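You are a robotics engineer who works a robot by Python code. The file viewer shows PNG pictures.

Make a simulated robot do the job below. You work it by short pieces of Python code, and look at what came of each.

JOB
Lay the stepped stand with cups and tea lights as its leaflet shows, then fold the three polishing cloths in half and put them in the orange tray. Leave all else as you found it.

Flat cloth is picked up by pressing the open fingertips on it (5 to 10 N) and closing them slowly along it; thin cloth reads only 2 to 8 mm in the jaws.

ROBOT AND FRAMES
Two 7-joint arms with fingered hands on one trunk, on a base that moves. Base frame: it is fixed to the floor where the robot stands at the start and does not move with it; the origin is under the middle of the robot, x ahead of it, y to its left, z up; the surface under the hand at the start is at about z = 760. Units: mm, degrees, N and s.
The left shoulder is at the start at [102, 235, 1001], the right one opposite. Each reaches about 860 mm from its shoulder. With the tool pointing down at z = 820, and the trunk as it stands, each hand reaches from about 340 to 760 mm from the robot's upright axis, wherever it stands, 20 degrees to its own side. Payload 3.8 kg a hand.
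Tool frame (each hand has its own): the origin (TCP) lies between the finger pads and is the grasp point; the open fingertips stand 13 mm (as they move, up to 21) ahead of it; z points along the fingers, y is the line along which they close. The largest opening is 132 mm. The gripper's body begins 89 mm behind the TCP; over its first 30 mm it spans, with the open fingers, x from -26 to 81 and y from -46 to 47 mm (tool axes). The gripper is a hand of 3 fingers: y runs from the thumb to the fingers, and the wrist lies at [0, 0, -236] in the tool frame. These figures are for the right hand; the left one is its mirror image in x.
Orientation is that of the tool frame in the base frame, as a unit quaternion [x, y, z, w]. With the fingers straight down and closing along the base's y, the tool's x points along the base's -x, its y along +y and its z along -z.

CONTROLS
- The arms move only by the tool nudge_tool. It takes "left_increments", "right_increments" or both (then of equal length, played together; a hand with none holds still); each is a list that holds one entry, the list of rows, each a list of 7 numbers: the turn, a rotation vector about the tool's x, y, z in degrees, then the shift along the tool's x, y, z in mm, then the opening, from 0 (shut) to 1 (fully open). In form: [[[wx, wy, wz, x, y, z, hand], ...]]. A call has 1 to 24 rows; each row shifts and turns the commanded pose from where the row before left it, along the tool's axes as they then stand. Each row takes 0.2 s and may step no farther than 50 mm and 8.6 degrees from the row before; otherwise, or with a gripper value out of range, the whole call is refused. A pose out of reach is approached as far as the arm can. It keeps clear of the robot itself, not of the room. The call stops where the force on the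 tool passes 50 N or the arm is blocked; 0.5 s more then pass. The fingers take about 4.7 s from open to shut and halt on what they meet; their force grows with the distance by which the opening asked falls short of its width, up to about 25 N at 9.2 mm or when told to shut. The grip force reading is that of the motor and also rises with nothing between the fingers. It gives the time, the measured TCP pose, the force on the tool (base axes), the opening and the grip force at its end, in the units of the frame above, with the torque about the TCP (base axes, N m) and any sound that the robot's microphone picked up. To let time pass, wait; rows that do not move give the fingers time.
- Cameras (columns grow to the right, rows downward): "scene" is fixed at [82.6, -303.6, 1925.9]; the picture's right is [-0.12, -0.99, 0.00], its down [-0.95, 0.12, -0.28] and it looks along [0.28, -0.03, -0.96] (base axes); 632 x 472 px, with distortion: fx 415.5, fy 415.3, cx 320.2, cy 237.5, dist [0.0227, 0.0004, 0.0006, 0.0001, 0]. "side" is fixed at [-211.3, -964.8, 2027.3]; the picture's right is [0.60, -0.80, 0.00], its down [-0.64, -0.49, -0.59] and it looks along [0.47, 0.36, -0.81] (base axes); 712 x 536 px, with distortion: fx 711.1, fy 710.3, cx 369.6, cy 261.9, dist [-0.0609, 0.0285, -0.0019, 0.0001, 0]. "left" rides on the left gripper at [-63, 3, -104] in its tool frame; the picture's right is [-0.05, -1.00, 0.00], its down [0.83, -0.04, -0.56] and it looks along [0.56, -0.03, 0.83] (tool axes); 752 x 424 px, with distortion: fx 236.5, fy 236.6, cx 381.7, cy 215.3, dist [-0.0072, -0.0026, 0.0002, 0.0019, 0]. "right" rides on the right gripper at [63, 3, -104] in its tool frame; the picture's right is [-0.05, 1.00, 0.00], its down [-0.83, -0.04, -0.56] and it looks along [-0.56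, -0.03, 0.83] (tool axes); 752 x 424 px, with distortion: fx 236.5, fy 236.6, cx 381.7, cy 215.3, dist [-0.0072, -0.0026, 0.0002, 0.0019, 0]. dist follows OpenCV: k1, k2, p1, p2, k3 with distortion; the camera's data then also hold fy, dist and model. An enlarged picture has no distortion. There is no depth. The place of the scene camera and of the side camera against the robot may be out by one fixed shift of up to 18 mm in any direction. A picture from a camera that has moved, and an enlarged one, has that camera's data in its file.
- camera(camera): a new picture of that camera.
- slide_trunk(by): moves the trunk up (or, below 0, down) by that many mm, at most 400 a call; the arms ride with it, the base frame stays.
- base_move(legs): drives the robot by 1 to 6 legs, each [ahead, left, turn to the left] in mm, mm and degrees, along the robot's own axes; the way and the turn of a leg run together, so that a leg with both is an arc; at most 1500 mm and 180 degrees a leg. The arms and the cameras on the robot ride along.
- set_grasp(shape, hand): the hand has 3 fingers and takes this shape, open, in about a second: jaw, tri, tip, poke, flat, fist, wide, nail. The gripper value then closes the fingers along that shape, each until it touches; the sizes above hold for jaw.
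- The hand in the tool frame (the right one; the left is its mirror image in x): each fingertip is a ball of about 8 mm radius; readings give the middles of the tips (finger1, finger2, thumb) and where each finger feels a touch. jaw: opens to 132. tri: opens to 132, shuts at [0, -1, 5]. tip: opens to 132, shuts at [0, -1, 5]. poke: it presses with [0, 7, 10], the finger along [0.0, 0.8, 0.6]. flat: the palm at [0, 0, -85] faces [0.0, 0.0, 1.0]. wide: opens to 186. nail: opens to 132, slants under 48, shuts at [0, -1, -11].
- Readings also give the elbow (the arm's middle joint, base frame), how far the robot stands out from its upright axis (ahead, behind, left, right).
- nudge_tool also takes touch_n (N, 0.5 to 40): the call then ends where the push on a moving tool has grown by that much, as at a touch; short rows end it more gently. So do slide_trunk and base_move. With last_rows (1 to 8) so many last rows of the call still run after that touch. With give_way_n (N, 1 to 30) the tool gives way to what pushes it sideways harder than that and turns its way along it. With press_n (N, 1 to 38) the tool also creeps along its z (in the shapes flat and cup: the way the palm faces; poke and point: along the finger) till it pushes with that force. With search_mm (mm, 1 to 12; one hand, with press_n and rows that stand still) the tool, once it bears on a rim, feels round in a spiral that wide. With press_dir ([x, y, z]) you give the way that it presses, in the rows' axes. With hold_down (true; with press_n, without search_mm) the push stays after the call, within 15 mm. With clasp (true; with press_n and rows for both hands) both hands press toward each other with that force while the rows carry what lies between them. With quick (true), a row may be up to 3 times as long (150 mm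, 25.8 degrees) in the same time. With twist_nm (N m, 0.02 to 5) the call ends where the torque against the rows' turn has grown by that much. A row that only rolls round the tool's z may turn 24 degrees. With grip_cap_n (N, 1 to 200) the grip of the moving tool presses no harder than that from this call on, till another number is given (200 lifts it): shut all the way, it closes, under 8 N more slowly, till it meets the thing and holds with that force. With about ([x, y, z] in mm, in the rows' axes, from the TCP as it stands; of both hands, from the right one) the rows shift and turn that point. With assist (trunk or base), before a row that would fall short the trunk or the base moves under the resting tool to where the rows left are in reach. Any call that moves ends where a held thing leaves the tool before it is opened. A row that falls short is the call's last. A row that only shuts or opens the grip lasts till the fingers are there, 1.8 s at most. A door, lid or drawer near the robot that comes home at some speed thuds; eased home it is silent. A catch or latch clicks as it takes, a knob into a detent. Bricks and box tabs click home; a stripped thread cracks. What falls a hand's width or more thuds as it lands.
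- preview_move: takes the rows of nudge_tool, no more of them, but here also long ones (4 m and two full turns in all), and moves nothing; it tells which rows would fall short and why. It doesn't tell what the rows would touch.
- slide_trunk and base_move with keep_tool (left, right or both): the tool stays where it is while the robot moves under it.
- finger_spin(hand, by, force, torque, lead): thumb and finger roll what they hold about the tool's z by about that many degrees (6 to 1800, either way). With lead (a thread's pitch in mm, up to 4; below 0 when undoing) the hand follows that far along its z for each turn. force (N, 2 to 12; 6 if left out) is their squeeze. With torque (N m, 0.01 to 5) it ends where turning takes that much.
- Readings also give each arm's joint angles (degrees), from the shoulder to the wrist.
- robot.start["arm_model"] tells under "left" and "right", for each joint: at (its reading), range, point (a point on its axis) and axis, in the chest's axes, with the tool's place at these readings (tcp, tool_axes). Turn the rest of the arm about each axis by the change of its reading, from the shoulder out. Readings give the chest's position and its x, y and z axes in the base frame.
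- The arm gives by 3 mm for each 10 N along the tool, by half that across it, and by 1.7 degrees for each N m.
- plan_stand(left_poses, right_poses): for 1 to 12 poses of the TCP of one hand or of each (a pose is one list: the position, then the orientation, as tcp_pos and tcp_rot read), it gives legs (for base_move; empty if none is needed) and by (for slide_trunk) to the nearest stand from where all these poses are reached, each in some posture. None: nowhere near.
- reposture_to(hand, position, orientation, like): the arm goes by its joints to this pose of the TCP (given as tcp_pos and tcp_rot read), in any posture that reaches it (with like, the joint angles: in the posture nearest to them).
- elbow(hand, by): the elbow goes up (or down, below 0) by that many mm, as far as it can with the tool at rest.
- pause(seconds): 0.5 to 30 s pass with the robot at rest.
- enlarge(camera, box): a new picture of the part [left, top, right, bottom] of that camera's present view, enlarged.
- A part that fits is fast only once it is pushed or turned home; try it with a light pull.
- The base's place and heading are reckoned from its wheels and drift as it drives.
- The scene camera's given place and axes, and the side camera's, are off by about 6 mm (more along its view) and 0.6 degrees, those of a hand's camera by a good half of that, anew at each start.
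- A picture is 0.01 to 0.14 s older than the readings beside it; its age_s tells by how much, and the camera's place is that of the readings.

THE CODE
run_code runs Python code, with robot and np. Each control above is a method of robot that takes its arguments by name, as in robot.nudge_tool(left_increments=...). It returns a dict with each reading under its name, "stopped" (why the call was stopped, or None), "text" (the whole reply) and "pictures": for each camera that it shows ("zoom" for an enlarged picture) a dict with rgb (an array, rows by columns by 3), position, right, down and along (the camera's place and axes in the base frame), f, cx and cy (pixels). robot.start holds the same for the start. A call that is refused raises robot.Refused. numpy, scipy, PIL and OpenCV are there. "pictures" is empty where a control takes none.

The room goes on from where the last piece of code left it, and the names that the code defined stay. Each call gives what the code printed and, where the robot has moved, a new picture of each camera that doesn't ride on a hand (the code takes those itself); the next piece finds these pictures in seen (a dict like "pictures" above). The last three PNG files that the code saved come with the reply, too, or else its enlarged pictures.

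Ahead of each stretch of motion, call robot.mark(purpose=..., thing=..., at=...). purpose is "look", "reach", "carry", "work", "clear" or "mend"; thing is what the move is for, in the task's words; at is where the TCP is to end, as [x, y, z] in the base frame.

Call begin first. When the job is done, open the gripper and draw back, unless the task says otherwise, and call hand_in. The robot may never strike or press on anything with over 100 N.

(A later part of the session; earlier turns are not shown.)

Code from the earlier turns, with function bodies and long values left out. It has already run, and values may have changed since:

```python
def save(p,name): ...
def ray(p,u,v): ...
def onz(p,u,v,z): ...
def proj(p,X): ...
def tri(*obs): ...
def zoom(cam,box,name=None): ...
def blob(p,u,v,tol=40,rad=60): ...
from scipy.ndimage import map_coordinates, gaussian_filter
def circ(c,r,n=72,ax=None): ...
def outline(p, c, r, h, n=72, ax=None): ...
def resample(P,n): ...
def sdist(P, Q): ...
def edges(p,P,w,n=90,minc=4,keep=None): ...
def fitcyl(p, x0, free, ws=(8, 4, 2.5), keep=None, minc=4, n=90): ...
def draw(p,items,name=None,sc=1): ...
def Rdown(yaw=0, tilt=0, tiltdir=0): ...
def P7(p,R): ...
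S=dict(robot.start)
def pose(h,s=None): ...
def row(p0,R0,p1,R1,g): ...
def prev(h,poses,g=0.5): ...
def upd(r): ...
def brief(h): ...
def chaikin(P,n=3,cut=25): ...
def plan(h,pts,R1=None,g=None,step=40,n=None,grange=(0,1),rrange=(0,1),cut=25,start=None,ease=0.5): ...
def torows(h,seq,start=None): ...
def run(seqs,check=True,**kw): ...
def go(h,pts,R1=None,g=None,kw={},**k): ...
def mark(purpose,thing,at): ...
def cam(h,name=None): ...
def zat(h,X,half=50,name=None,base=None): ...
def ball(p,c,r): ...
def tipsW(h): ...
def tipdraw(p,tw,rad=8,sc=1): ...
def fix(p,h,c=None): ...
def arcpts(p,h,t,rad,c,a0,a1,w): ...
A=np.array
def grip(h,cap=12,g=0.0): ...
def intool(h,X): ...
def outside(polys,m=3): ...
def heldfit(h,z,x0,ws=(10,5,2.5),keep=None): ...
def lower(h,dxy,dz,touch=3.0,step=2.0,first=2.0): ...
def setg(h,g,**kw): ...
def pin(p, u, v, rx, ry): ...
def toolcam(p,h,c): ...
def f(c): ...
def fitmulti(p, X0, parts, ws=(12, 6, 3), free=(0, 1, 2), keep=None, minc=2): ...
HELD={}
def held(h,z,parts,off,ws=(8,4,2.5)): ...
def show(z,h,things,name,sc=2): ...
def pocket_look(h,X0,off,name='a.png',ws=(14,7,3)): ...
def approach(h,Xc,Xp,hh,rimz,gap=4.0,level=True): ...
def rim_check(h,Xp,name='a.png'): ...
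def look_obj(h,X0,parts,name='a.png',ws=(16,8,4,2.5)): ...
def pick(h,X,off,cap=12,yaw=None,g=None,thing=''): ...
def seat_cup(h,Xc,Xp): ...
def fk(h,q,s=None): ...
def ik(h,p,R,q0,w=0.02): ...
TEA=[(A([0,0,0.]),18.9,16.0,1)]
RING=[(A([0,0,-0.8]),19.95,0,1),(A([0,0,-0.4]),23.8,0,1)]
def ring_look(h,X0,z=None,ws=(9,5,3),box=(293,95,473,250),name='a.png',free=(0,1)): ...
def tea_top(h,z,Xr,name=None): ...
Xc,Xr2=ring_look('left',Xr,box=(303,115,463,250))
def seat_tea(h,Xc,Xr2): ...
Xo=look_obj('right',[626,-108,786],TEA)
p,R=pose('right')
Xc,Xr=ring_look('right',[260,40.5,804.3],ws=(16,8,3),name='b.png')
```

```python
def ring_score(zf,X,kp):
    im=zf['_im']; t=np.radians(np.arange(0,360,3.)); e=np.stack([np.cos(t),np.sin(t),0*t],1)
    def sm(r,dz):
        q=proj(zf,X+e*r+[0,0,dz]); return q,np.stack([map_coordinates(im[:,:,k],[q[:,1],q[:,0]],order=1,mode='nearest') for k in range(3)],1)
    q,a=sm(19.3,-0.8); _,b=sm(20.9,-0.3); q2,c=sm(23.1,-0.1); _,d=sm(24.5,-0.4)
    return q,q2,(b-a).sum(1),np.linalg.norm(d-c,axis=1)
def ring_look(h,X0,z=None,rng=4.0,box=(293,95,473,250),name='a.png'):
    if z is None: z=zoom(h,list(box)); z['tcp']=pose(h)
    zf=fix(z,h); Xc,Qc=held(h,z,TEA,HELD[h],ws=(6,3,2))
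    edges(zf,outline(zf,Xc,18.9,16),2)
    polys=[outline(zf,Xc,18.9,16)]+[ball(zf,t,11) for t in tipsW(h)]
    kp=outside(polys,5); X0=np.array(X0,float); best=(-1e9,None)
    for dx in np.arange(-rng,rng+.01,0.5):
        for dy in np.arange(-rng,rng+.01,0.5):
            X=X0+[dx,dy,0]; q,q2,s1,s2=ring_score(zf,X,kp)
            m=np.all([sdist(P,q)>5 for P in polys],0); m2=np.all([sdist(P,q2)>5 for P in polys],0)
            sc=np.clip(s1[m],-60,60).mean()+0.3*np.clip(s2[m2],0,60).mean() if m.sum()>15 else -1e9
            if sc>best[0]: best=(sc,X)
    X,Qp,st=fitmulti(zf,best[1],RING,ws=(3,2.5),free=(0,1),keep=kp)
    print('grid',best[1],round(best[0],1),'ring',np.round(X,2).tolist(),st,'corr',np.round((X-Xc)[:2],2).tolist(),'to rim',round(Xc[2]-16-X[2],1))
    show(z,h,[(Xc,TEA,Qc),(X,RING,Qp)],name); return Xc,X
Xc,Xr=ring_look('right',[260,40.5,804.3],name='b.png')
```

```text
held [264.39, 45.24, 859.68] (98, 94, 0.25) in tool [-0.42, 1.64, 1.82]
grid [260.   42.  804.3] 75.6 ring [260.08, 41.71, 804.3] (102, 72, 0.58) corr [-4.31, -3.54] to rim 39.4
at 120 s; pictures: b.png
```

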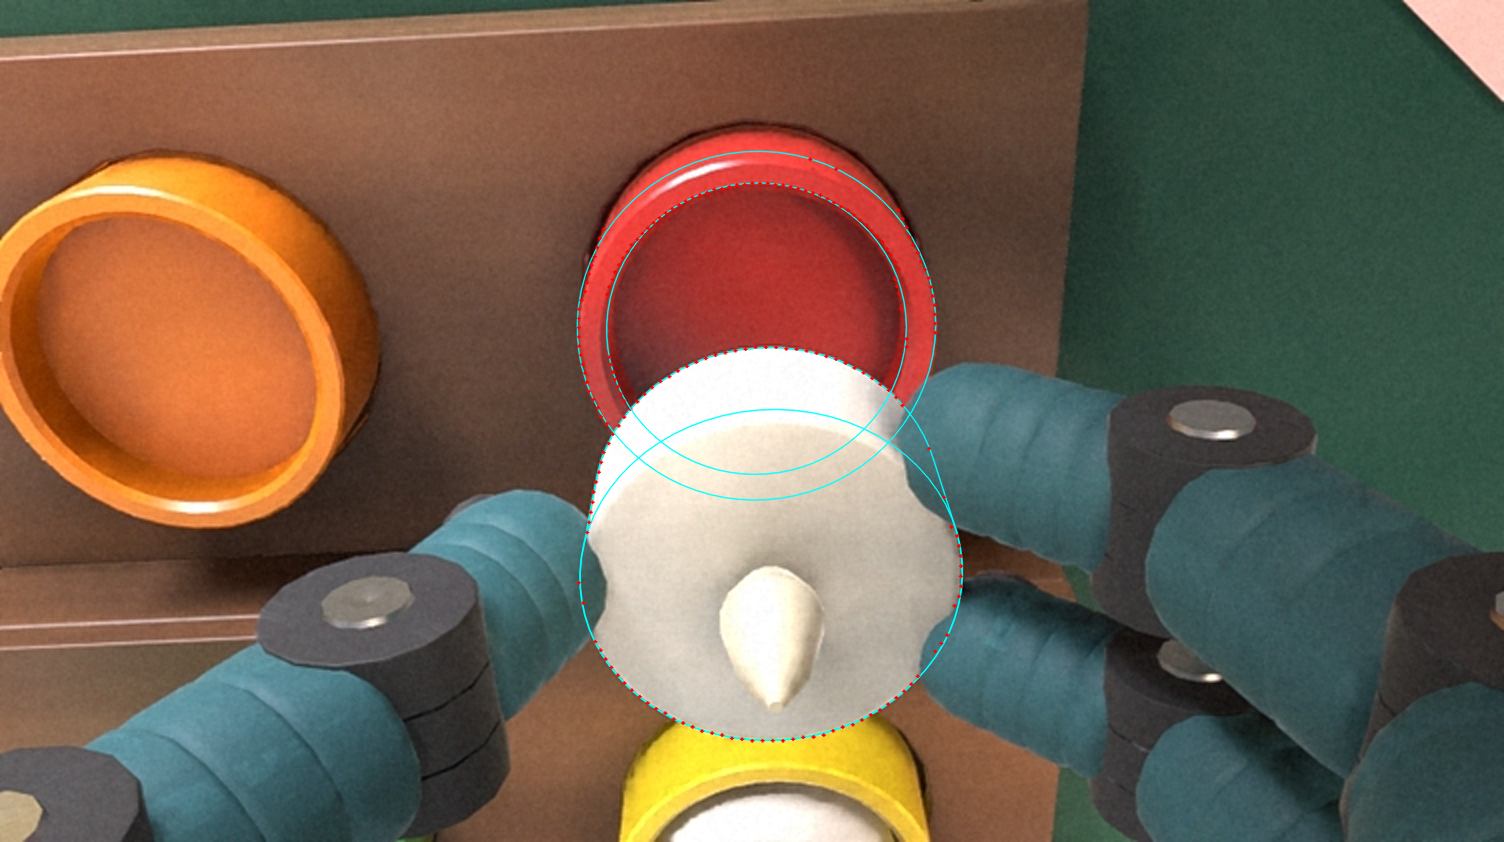

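```python
approach('right',Xc,Xr,16,Xr[2],gap=4)
Xc,Xr2=ring_look('right',Xr,rng=2.0,box=(303,115,463,250),name='b.png')
```

```text
right t=121.5 p=[261.2  40.5 827. ] yaw=39.0 z=[-0.004, -0.001, -1.0] F=[0.6, 0.0, 0.0] T=[0.0, 0.1, 0.0] open=30.8 gf=9.3 tips=[[11.7, 22.7, 5.1], [-11.7, 23.9, 5.2], [-0.5, -23.1, 4.0]] stop=None
held [260.43, 42.22, 825.25] (98, 85, 0.22) in tool [-0.49, 1.82, 1.75]
grid [260.6  42.2 804.3] 72.8 ring [260.53, 42.2, 804.3] (24, 22, 0.21) corr [0.1, -0.01] to rim 5.0
at 122 s; pictures: scene, side, b.png
```

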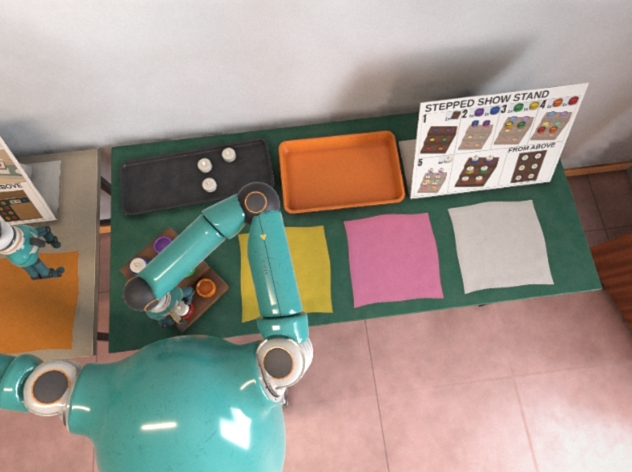

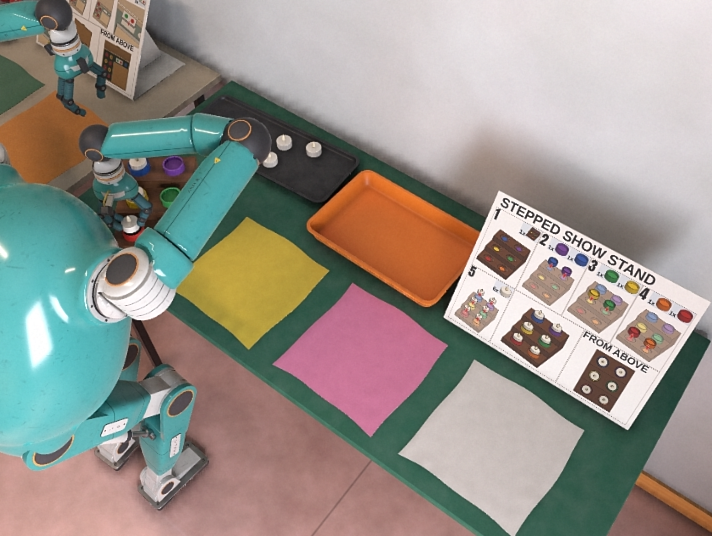

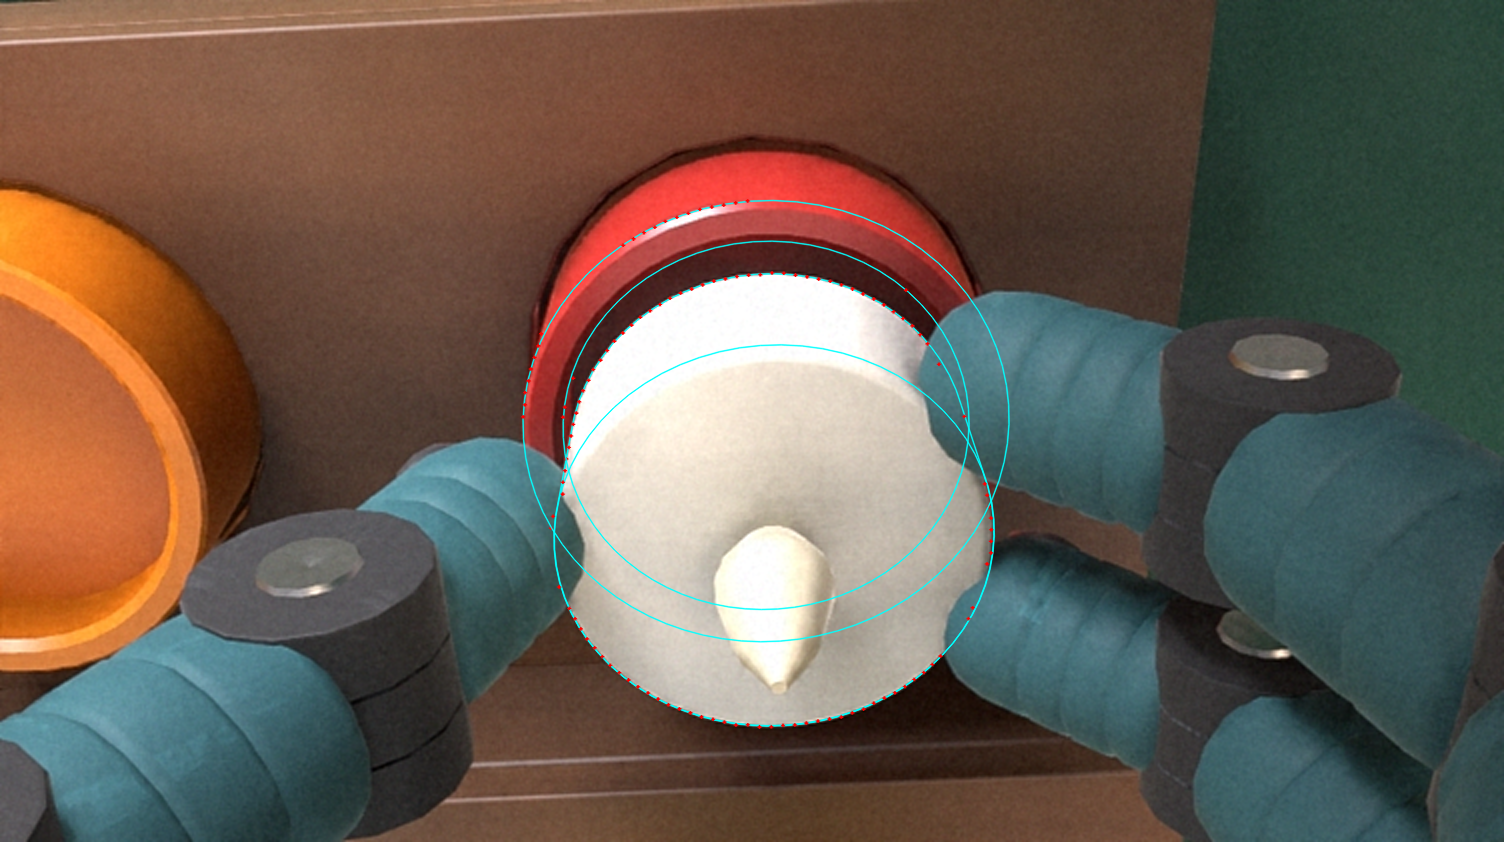

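```python
seat_tea('right',Xc,Xr2)
zoom('right',[303,115,463,250],'b.png');
```

```text
right t=123.9 p=[261.1  40.7 815.9] yaw=39.0 z=[-0.004, 0.001, -1.0] F=[0.2, 0.0, 0.8] T=[0.01, 0.07, 0.0] open=30.8 gf=9.1 tips=[[11.7, 22.7, 5.1], [-11.2, 24.1, 3.6], [-0.1, -24.1, 4.3]] stop=stopped in row 8 (right hand): the force on the tool changed by as much as was asked; the commanded pose now lies on the row's line, as far along as the tool got
inside by 6.1 [[8.7, 17.0, 6.2], [-9.0, 18.4, 5.0], [-0.4, -16.4, 4.0]]
right t=125.0 p=[261.2  40.7 815.8] yaw=39.0 z=[-0.003, 0.001, -1.0] F=[0.4, 0.1, 0.0] T=[-0.03, 0.07, 0.0] open=47.3 gf=0.1 tips=[[11.8, 31.9, 5.4], [-12.2, 32.1, 5.5], [0.2, -32.4, 3.4]] stop=None
tea top over rim [1.6, 0.6, 5.9] (99, 81, 0.38)
at 125 s; pictures: scene, side, a.png, b.png
```

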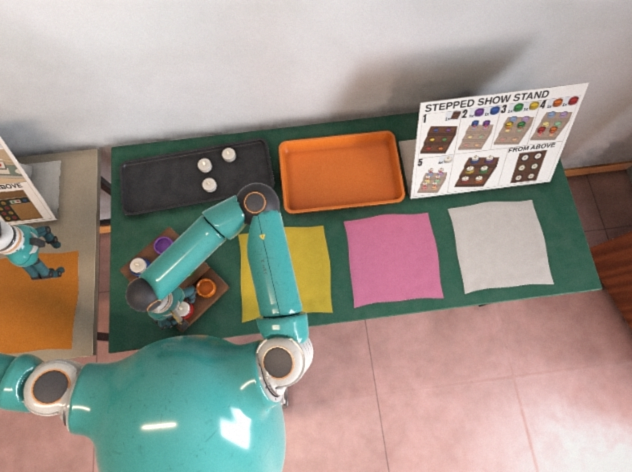

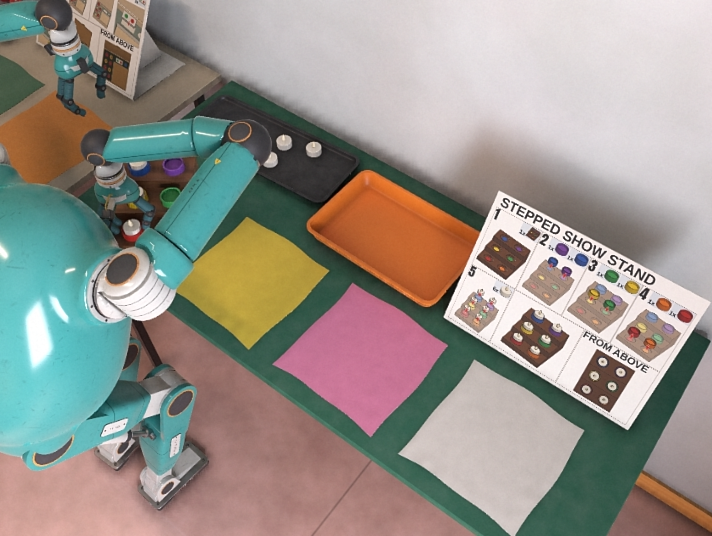

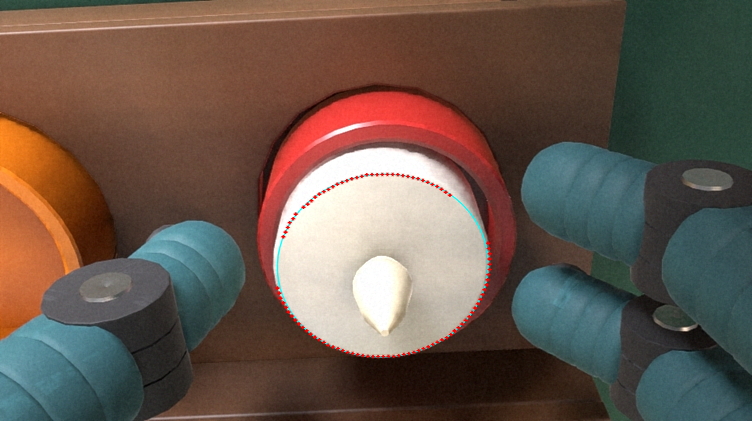

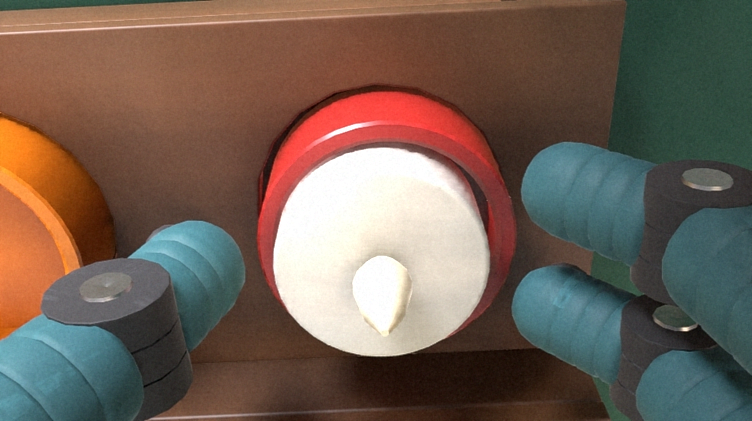

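```python
p,R=pose('right')
mark('reach','tea light',[620,-41,787])
go('right',[p+[0,0,58],[400,-20,878],[600,-41,868],[620,-41,832]],Rdown(39),g=48/132,step=42,cut=14)
Xo=look_obj('right',[620,-41,786],TEA,name='c.png')
assert np.linalg.norm(Xo-[620,-41,786])<4
pick('right',Xo,[0.0,1.2,0.7],cap=9)
assert 26<S['right_opening']<34
p,R=pose('right')
mark('carry','tea light',[310,-22.5,818])
r=go('right',[p+[0,0,55],[480,-45,876],[350,-25,872],[314,-19,861]],Rdown(39),step=42)
HELD['right']=A([0,1.4,1.0])
Xc,Xr=ring_look('right',[309.7,-21,804.3],name='b.png')
```

```text
right t=128.2 p=[620.1 -41.7 832. ] yaw=39.0 z=[-0.003, 0.001, -1.0] F=[0.1, 0.2, 0.0] T=[-0.05, 0.03, 0.0] open=47.9 gf=0.1 tips=[[12.3, 31.4, 4.6], [-12.2, 32.1, 5.5], [0.6, -32.1, 4.2]] stop=None
obj [620.94, -41.35, 785.97] (120, 120, 0.24)
right t=129.5 p=[622.  -42.8 786.9] yaw=39.0 z=[-0.002, -0.001, -1.0] F=[0.3, 0.2, -0.2] T=[-0.04, 0.05, 0.01] open=47.9 gf=0.0 tips=[[12.3, 31.4, 4.6], [-12.2, 32.1, 5.5], [0.6, -32.1, 4.2]] stop=None
right t=131.0 p=[621.9 -43.  787.6] yaw=39.0 z=[-0.003, 0.001, -1.0] F=[0.0, 0.3, -0.1] T=[-0.05, 0.02, 0.0] open=30.8 gf=9.4 tips=[[12.3, 23.5, 4.8], [-12.2, 25.3, 5.3], [0.1, -21.6, 3.0]] stop=None
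touch [[9.0, 17.8, 4.7], [-8.6, 20.6, 5.8], [0.0, -16.3, 3.9]]
right t=133.7 p=[313.4 -18.3 858.4] yaw=39.0 z=[0.011, -0.0, -1.0] F=[0.6, 0.3, 0.0] T=[-0.06, 0.1, -0.01] open=30.8 gf=8.9 tips=[[12.3, 23.5, 4.8], [-12.2, 25.3, 5.3], [0.1, -21.6, 3.0]] stop=None
held [311.89, -16.06, 857.29] (102, 93, 0.33) in tool [-0.23, 2.69, 1.1]
grid [309.2 -21.5 804.3] 76.0 ring [309.21, -21.92, 804.3] (114, 80, 0.63) corr [-2.69, -5.86] to rim 37.0
at 134 s; pictures: scene, side, c.png, b.png
```

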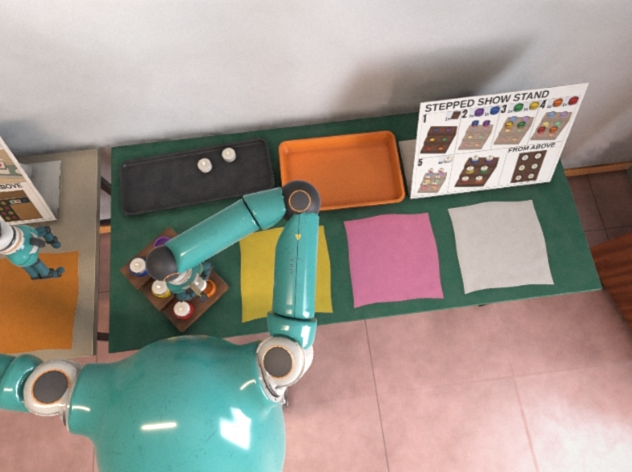

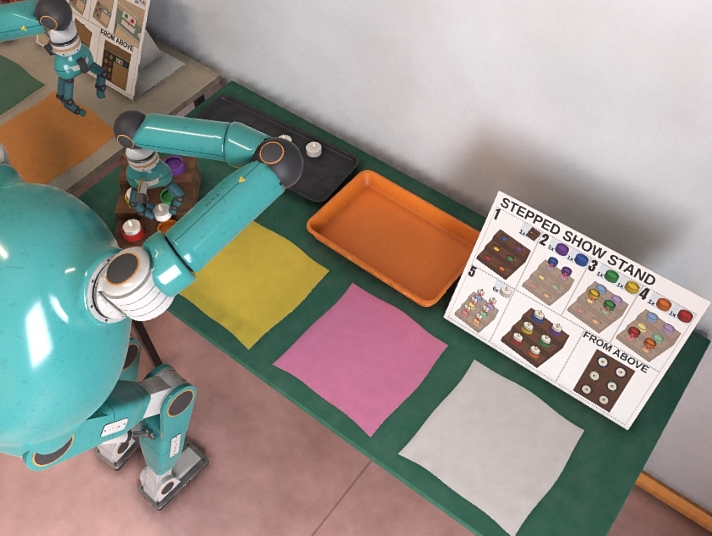

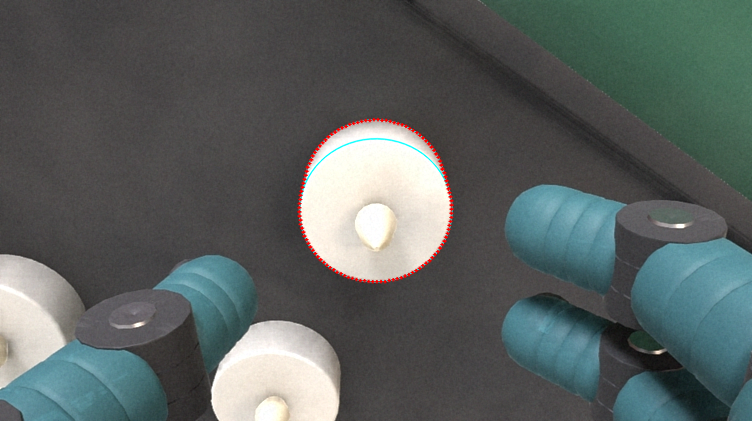

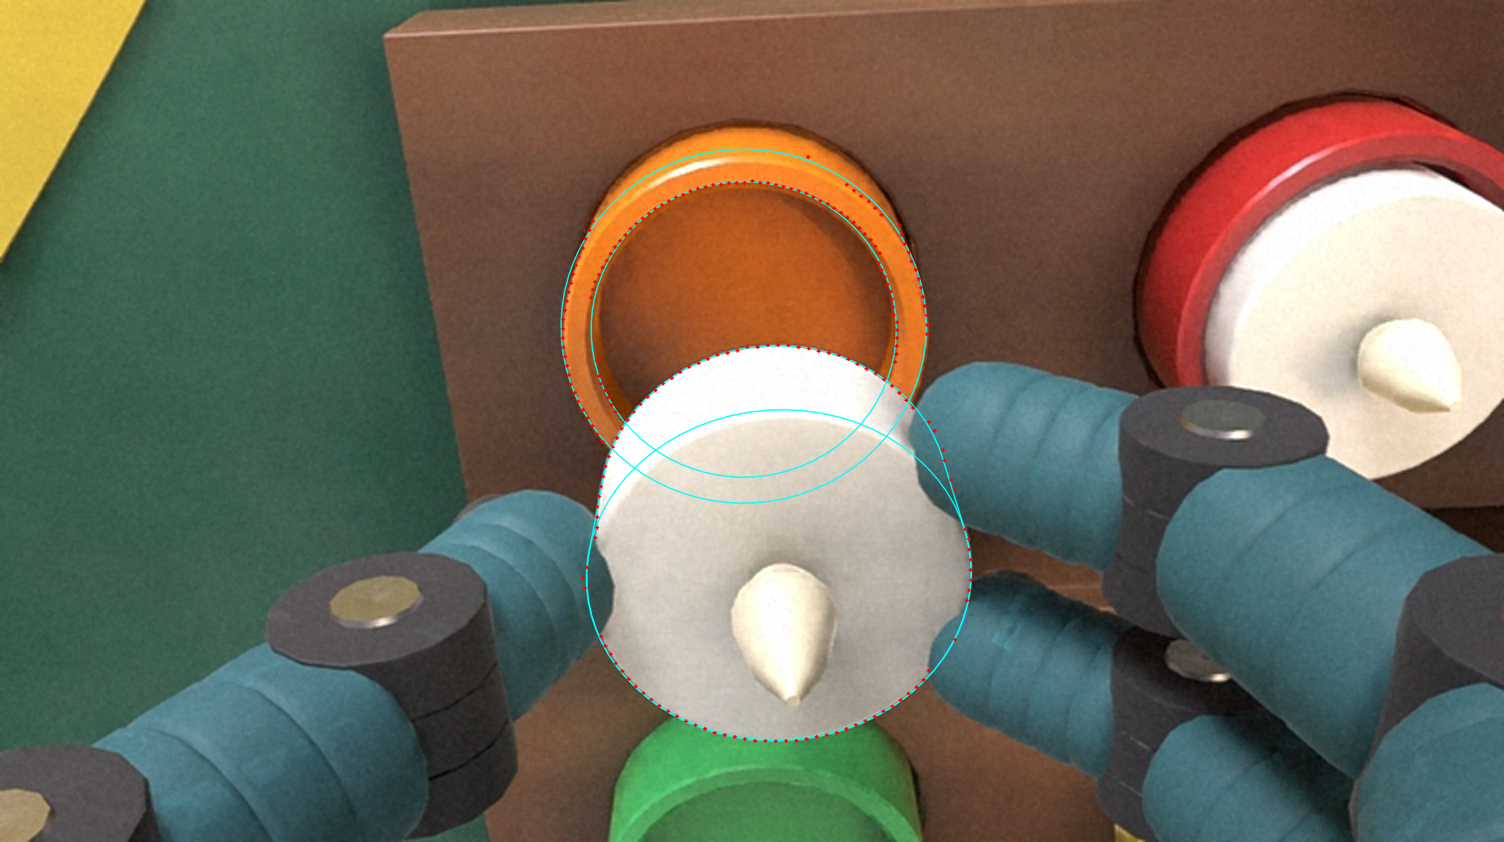

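```python
RING=[(A([0,0,-0.1]),20.5,0,1),(A([0,0,-0.5]),23.75,0,1)]
Xr=Xr+[0.35,0.35,0]
approach('right',Xc,Xr,16,Xr[2],gap=3.5)
Xc,Xr2=ring_look('right',Xr,rng=2.0,box=(303,115,463,250),name='b.png')
```

```text
right t=134.8 p=[311.2 -23.5 824.4] yaw=39.0 z=[-0.007, 0.002, -1.0] F=[0.1, 0.2, 0.0] T=[-0.03, 0.02, 0.0] open=30.8 gf=8.9 tips=[[12.3, 23.5, 4.8], [-12.2, 25.3, 5.3], [0.1, -21.6, 3.0]] stop=None
held [309.73, -21.74, 823.13] (97, 89, 0.25) in tool [0.03, 2.29, 1.29]
grid [310.1 -22.1 804.3] 73.8 ring [309.5, -21.67, 804.3] (78, 46, 0.85) corr [-0.23, 0.07] to rim 2.8
at 135 s; pictures: scene, side, b.png
```

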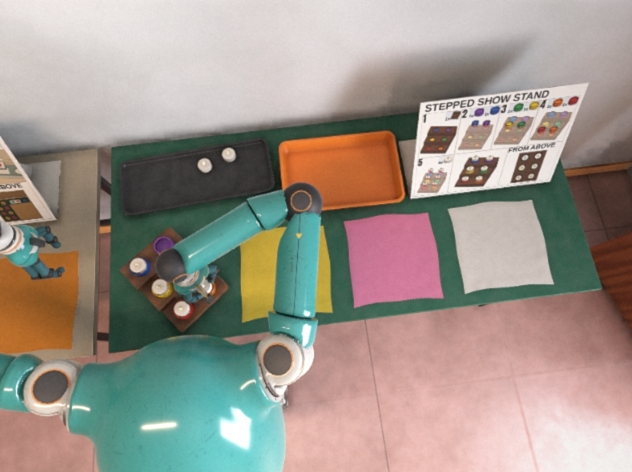

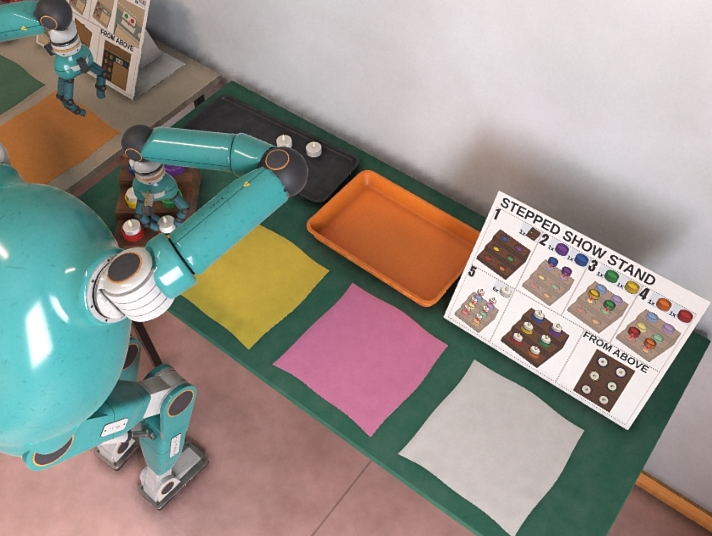

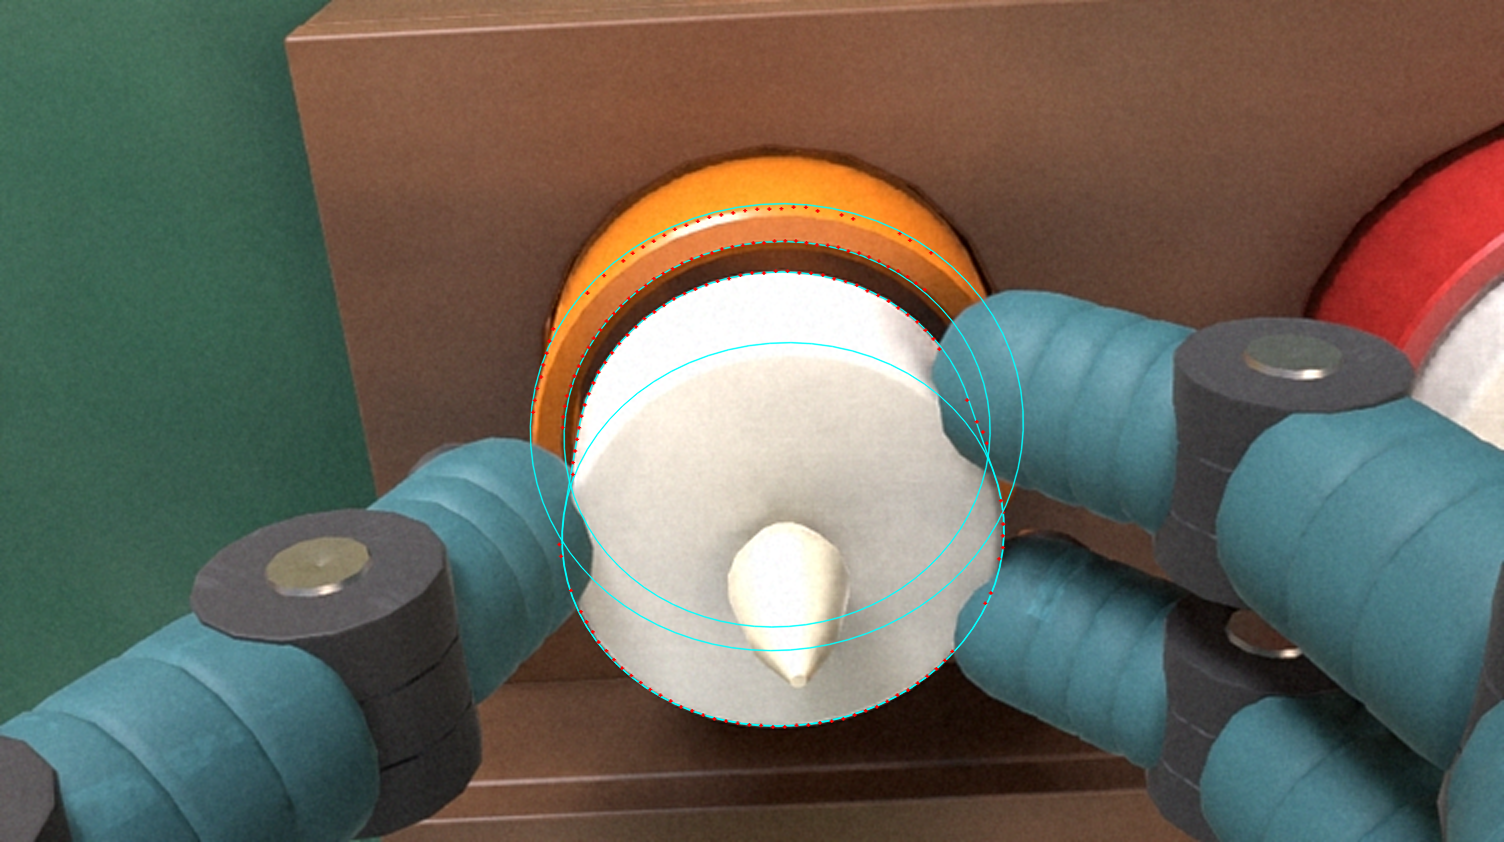

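```python
seat_tea('right',Xc,Xr2)
p,R=pose('right')
mark('reach','tea light',[686.5,-32,787])
go('right',[p+[0,0,58],[450,-32,876],[650,-32,858],[686,-32,828]],Rdown(39),g=48/132,step=42,cut=14)
Xo=look_obj('right',[686.5,-32,786],TEA,name='c.png')
print(S['right_joint angles'],S['chest position'])
```

```text
right t=136.9 p=[310.7 -22.9 816.3] yaw=39.0 z=[-0.007, 0.002, -1.0] F=[0.4, 0.1, 0.5] T=[-0.01, 0.07, 0.0] open=30.8 gf=9.1 tips=[[12.3, 23.5, 4.8], [-12.2, 25.3, 5.3], [0.1, -21.6, 3.0]] stop=stopped in row 7 (right hand): the force on the tool changed by as much as was asked; the commanded pose now lies on the row's line, as far along as the tool got
inside by 5.3 [[8.4, 18.3, 6.5], [-8.4, 18.6, 4.7], [-0.7, -16.3, 3.8]]
right t=138.1 p=[310.7 -22.9 816.2] yaw=39.0 z=[-0.007, 0.002, -1.0] F=[0.4, 0.0, 0.0] T=[-0.01, 0.07, 0.01] open=46.2 gf=0.1 tips=[[12.5, 31.6, 4.7], [-11.7, 31.5, 5.3], [-0.5, -31.4, 4.2]] stop=None
tea top over rim [0.7, 1.8, 6.2] (107, 87, 0.46)
right t=141.2 p=[685.8 -32.7 828.4] yaw=39.2 z=[0.0, 0.0, -1.0] F=[0.4, 0.4, 0.1] T=[-0.07, 0.07, 0.01] open=47.3 gf=0.1 tips=[[12.5, 31.6, 4.7], [-12.3, 31.4, 4.6], [-0.2, -33.2, 4.5]] stop=None
obj [687.14, -30.93, 786.9] (120, 119, 0.25)
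[129.4, 20.6, -78.7, 23.8, 95.0, -94.4, -97.8] [55.6, 0.0, 998.6]
at 141 s; pictures: scene, side, a.png, c.png
```

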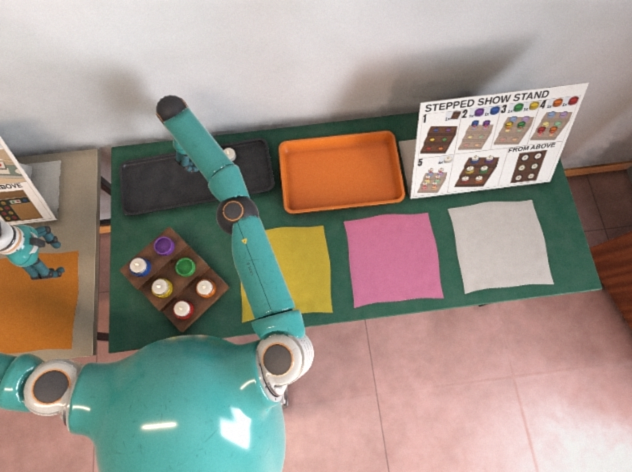

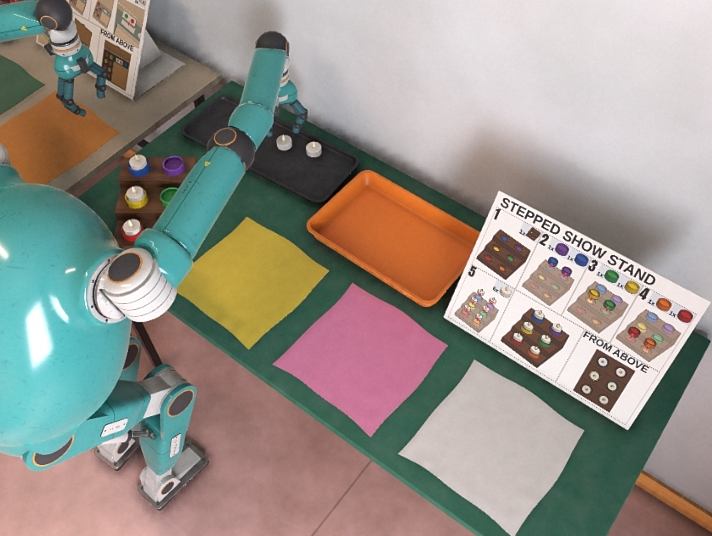

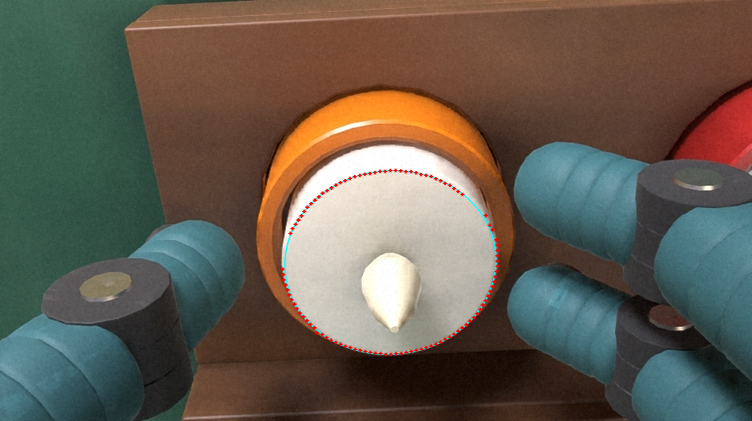

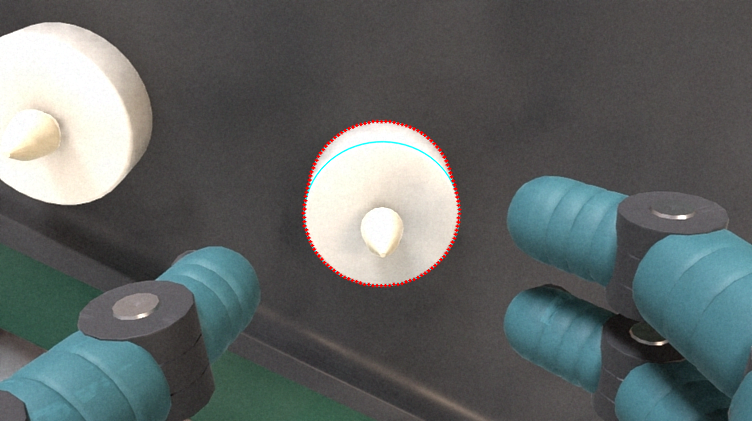

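```python
pick('right',Xo,[0.0,1.4,0.5],cap=9)
assert 26<S['right_opening']<34
p,R=pose('right')
mark('carry','tea light',[369.5,24,841])
r=go('right',[p+[-2,0,48],[520,-5,895],[400,22,895],[373,28,885]],Rdown(39),step=42)
HELD['right']=A([0,1.8,0.8])
Xc,Xr=ring_look('right',[368.2,25.2,829.3],name='c.png')
assert np.linalg.norm(Xr[:2]-[368.2,25.2])<2.5
approach('right',Xc,Xr,16,Xr[2],gap=4)
Xc,Xr2=ring_look('right',Xr,rng=2.0,box=(303,115,463,250),name='b.png')
```

```text
right t=142.4 p=[689.  -32.  787.2] yaw=39.2 z=[0.002, 0.001, -1.0] F=[0.0, -0.1, -0.4] T=[0.02, 0.01, 0.01] open=47.3 gf=0.1 tips=[[12.5, 31.6, 4.7], [-12.3, 31.4, 4.6], [-0.2, -33.2, 4.5]] stop=None
right t=143.9 p=[689.2 -32.3 787.5] yaw=39.2 z=[0.002, 0.001, -1.0] F=[0.4, -0.2, -0.2] T=[0.04, 0.06, 0.0] open=30.2 gf=8.4 tips=[[12.4, 23.2, 5.0], [-11.5, 24.0, 5.3], [0.5, -23.4, 3.4]] stop=None
touch [[8.4, 19.1, 5.2], [-9.0, 18.8, 5.1], [-0.4, -15.8, 4.2]]
right t=146.7 p=[372.9  29.8 884.5] yaw=39.0 z=[0.005, -0.002, -1.0] F=[0.3, 0.1, 0.0] T=[-0.01, 0.04, 0.0] open=30.2 gf=9.2 tips=[[12.4, 23.2, 5.0], [-11.5, 24.0, 5.3], [0.5, -23.4, 3.4]] stop=None
held [370.68, 31.13, 883.63] (104, 97, 0.24) in tool [0.89, 2.43, 0.85]
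grid [368.2  24.2 829.3] 76.0 ring [368.13, 24.42, 829.3] (138, 92, 0.62) corr [-2.55, -6.71] to rim 38.3
right t=147.9 p=[370.3  22.8 850.1] yaw=39.0 z=[-0.008, -0.003, -1.0] F=[0.2, 0.1, -0.2] T=[-0.03, 0.04, 0.0] open=30.2 gf=8.9 tips=[[12.4, 23.2, 5.0], [-11.5, 24.0, 5.3], [0.5, -23.4, 3.4]] stop=None
held [368.17, 24.16, 849.4] (99, 92, 0.25) in tool [0.79, 2.39, 0.71]
grid [368.1  23.9 829.3] 72.3 ring [368.19, 24.25, 829.3] (87, 50, 0.68) corr [0.02, 0.09] to rim 4.1
at 148 s; pictures: scene, side, c.png, b.png
```

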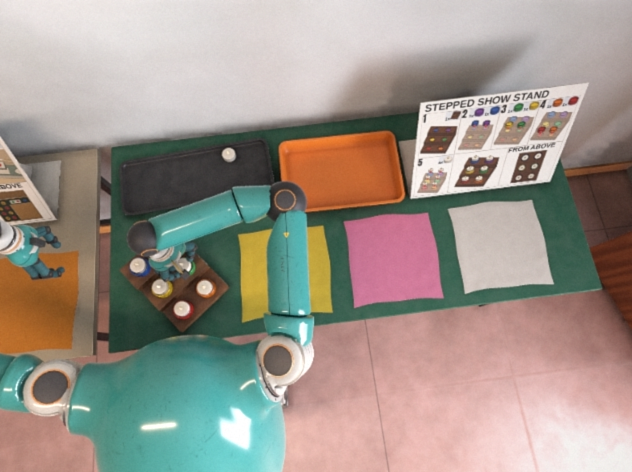

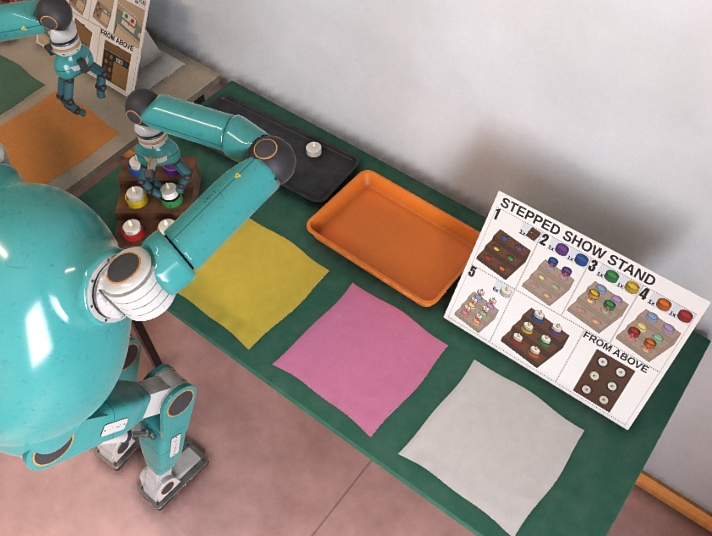

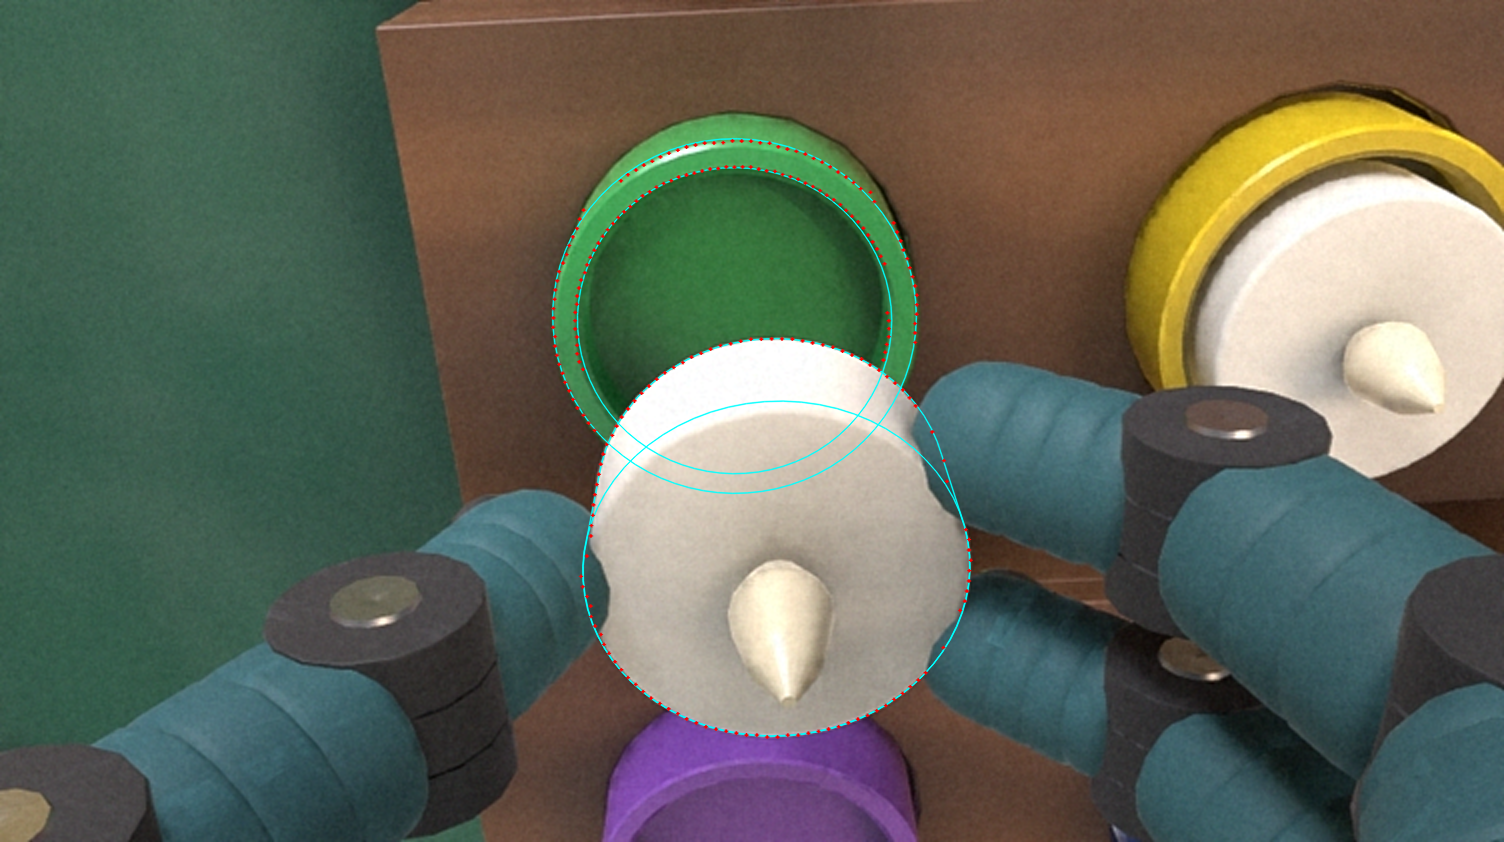

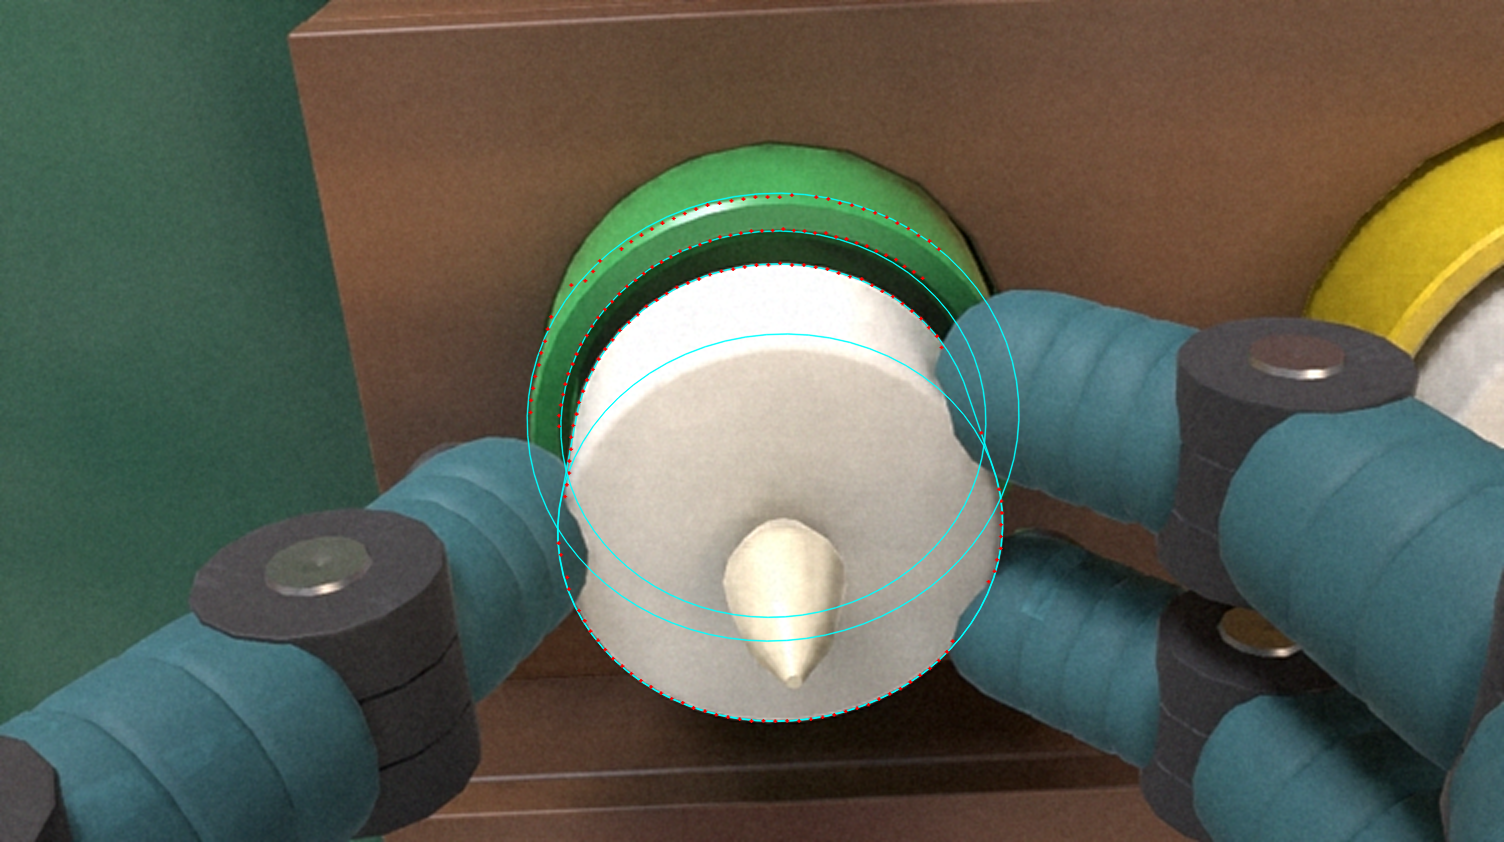

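```python
seat_tea('right',Xc,Xr2)
p,R=pose('right')
mark('reach','tea light',[713,-106,787])
go('right',[p+[0,0,48],[500,-30,890],[680,-98,858],[712.5,-106,828]],Rdown(12,3.0,12),g=48/132,step=42,cut=14,rrange=(0.15,0.9))
Xo=look_obj('right',[713,-105,786.5],TEA,name='c.png')
print(S['right_joint angles'],S['chest position'])
```

```text
right t=150.1 p=[370.4  23.3 841.9] yaw=39.0 z=[-0.006, -0.002, -1.0] F=[0.4, 0.0, 0.5] T=[0.01, 0.08, 0.0] open=28.8 gf=9.5 tips=[[12.4, 23.2, 5.0], [-11.5, 23.0, 4.8], [0.5, -22.9, 4.3]] stop=stopped in row 8 (right hand): the force on the tool changed by as much as was asked; the commanded pose now lies on the row's line, as far along as the tool got
inside by 4.1 [[7.8, 17.8, 5.1], [-8.8, 19.7, 6.1], [-0.1, -17.2, 4.8]]
right t=151.2 p=[370.5  23.3 841.8] yaw=39.0 z=[-0.006, -0.002, -1.0] F=[0.4, 0.1, -0.3] T=[-0.02, 0.06, 0.01] open=47.6 gf=0.1 tips=[[12.2, 30.7, 4.9], [-12.2, 32.3, 4.7], [-0.1, -33.1, 4.1]] stop=None
tea top over rim [1.7, 0.8, 6.3] (101, 80, 0.39)
right t=154.4 p=[ 711.5 -107.6  828.7] yaw=11.6 z=[0.049, 0.013, -0.999] F=[0.4, 0.1, -0.1] T=[-0.03, 0.06, 0.0] open=48.2 gf=0.0 tips=[[11.6, 32.7, 4.9], [-12.2, 32.3, 4.7], [-0.1, -33.1, 4.1]] stop=None
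obj [712.12, -104.99, 786.32] (120, 120, 0.25)
[126.3, 31.3, -77.1, 31.8, 92.8, -91.9, -73.4] [55.3, -0.1, 999.6]
at 154 s; pictures: scene, side, a.png, c.png
```

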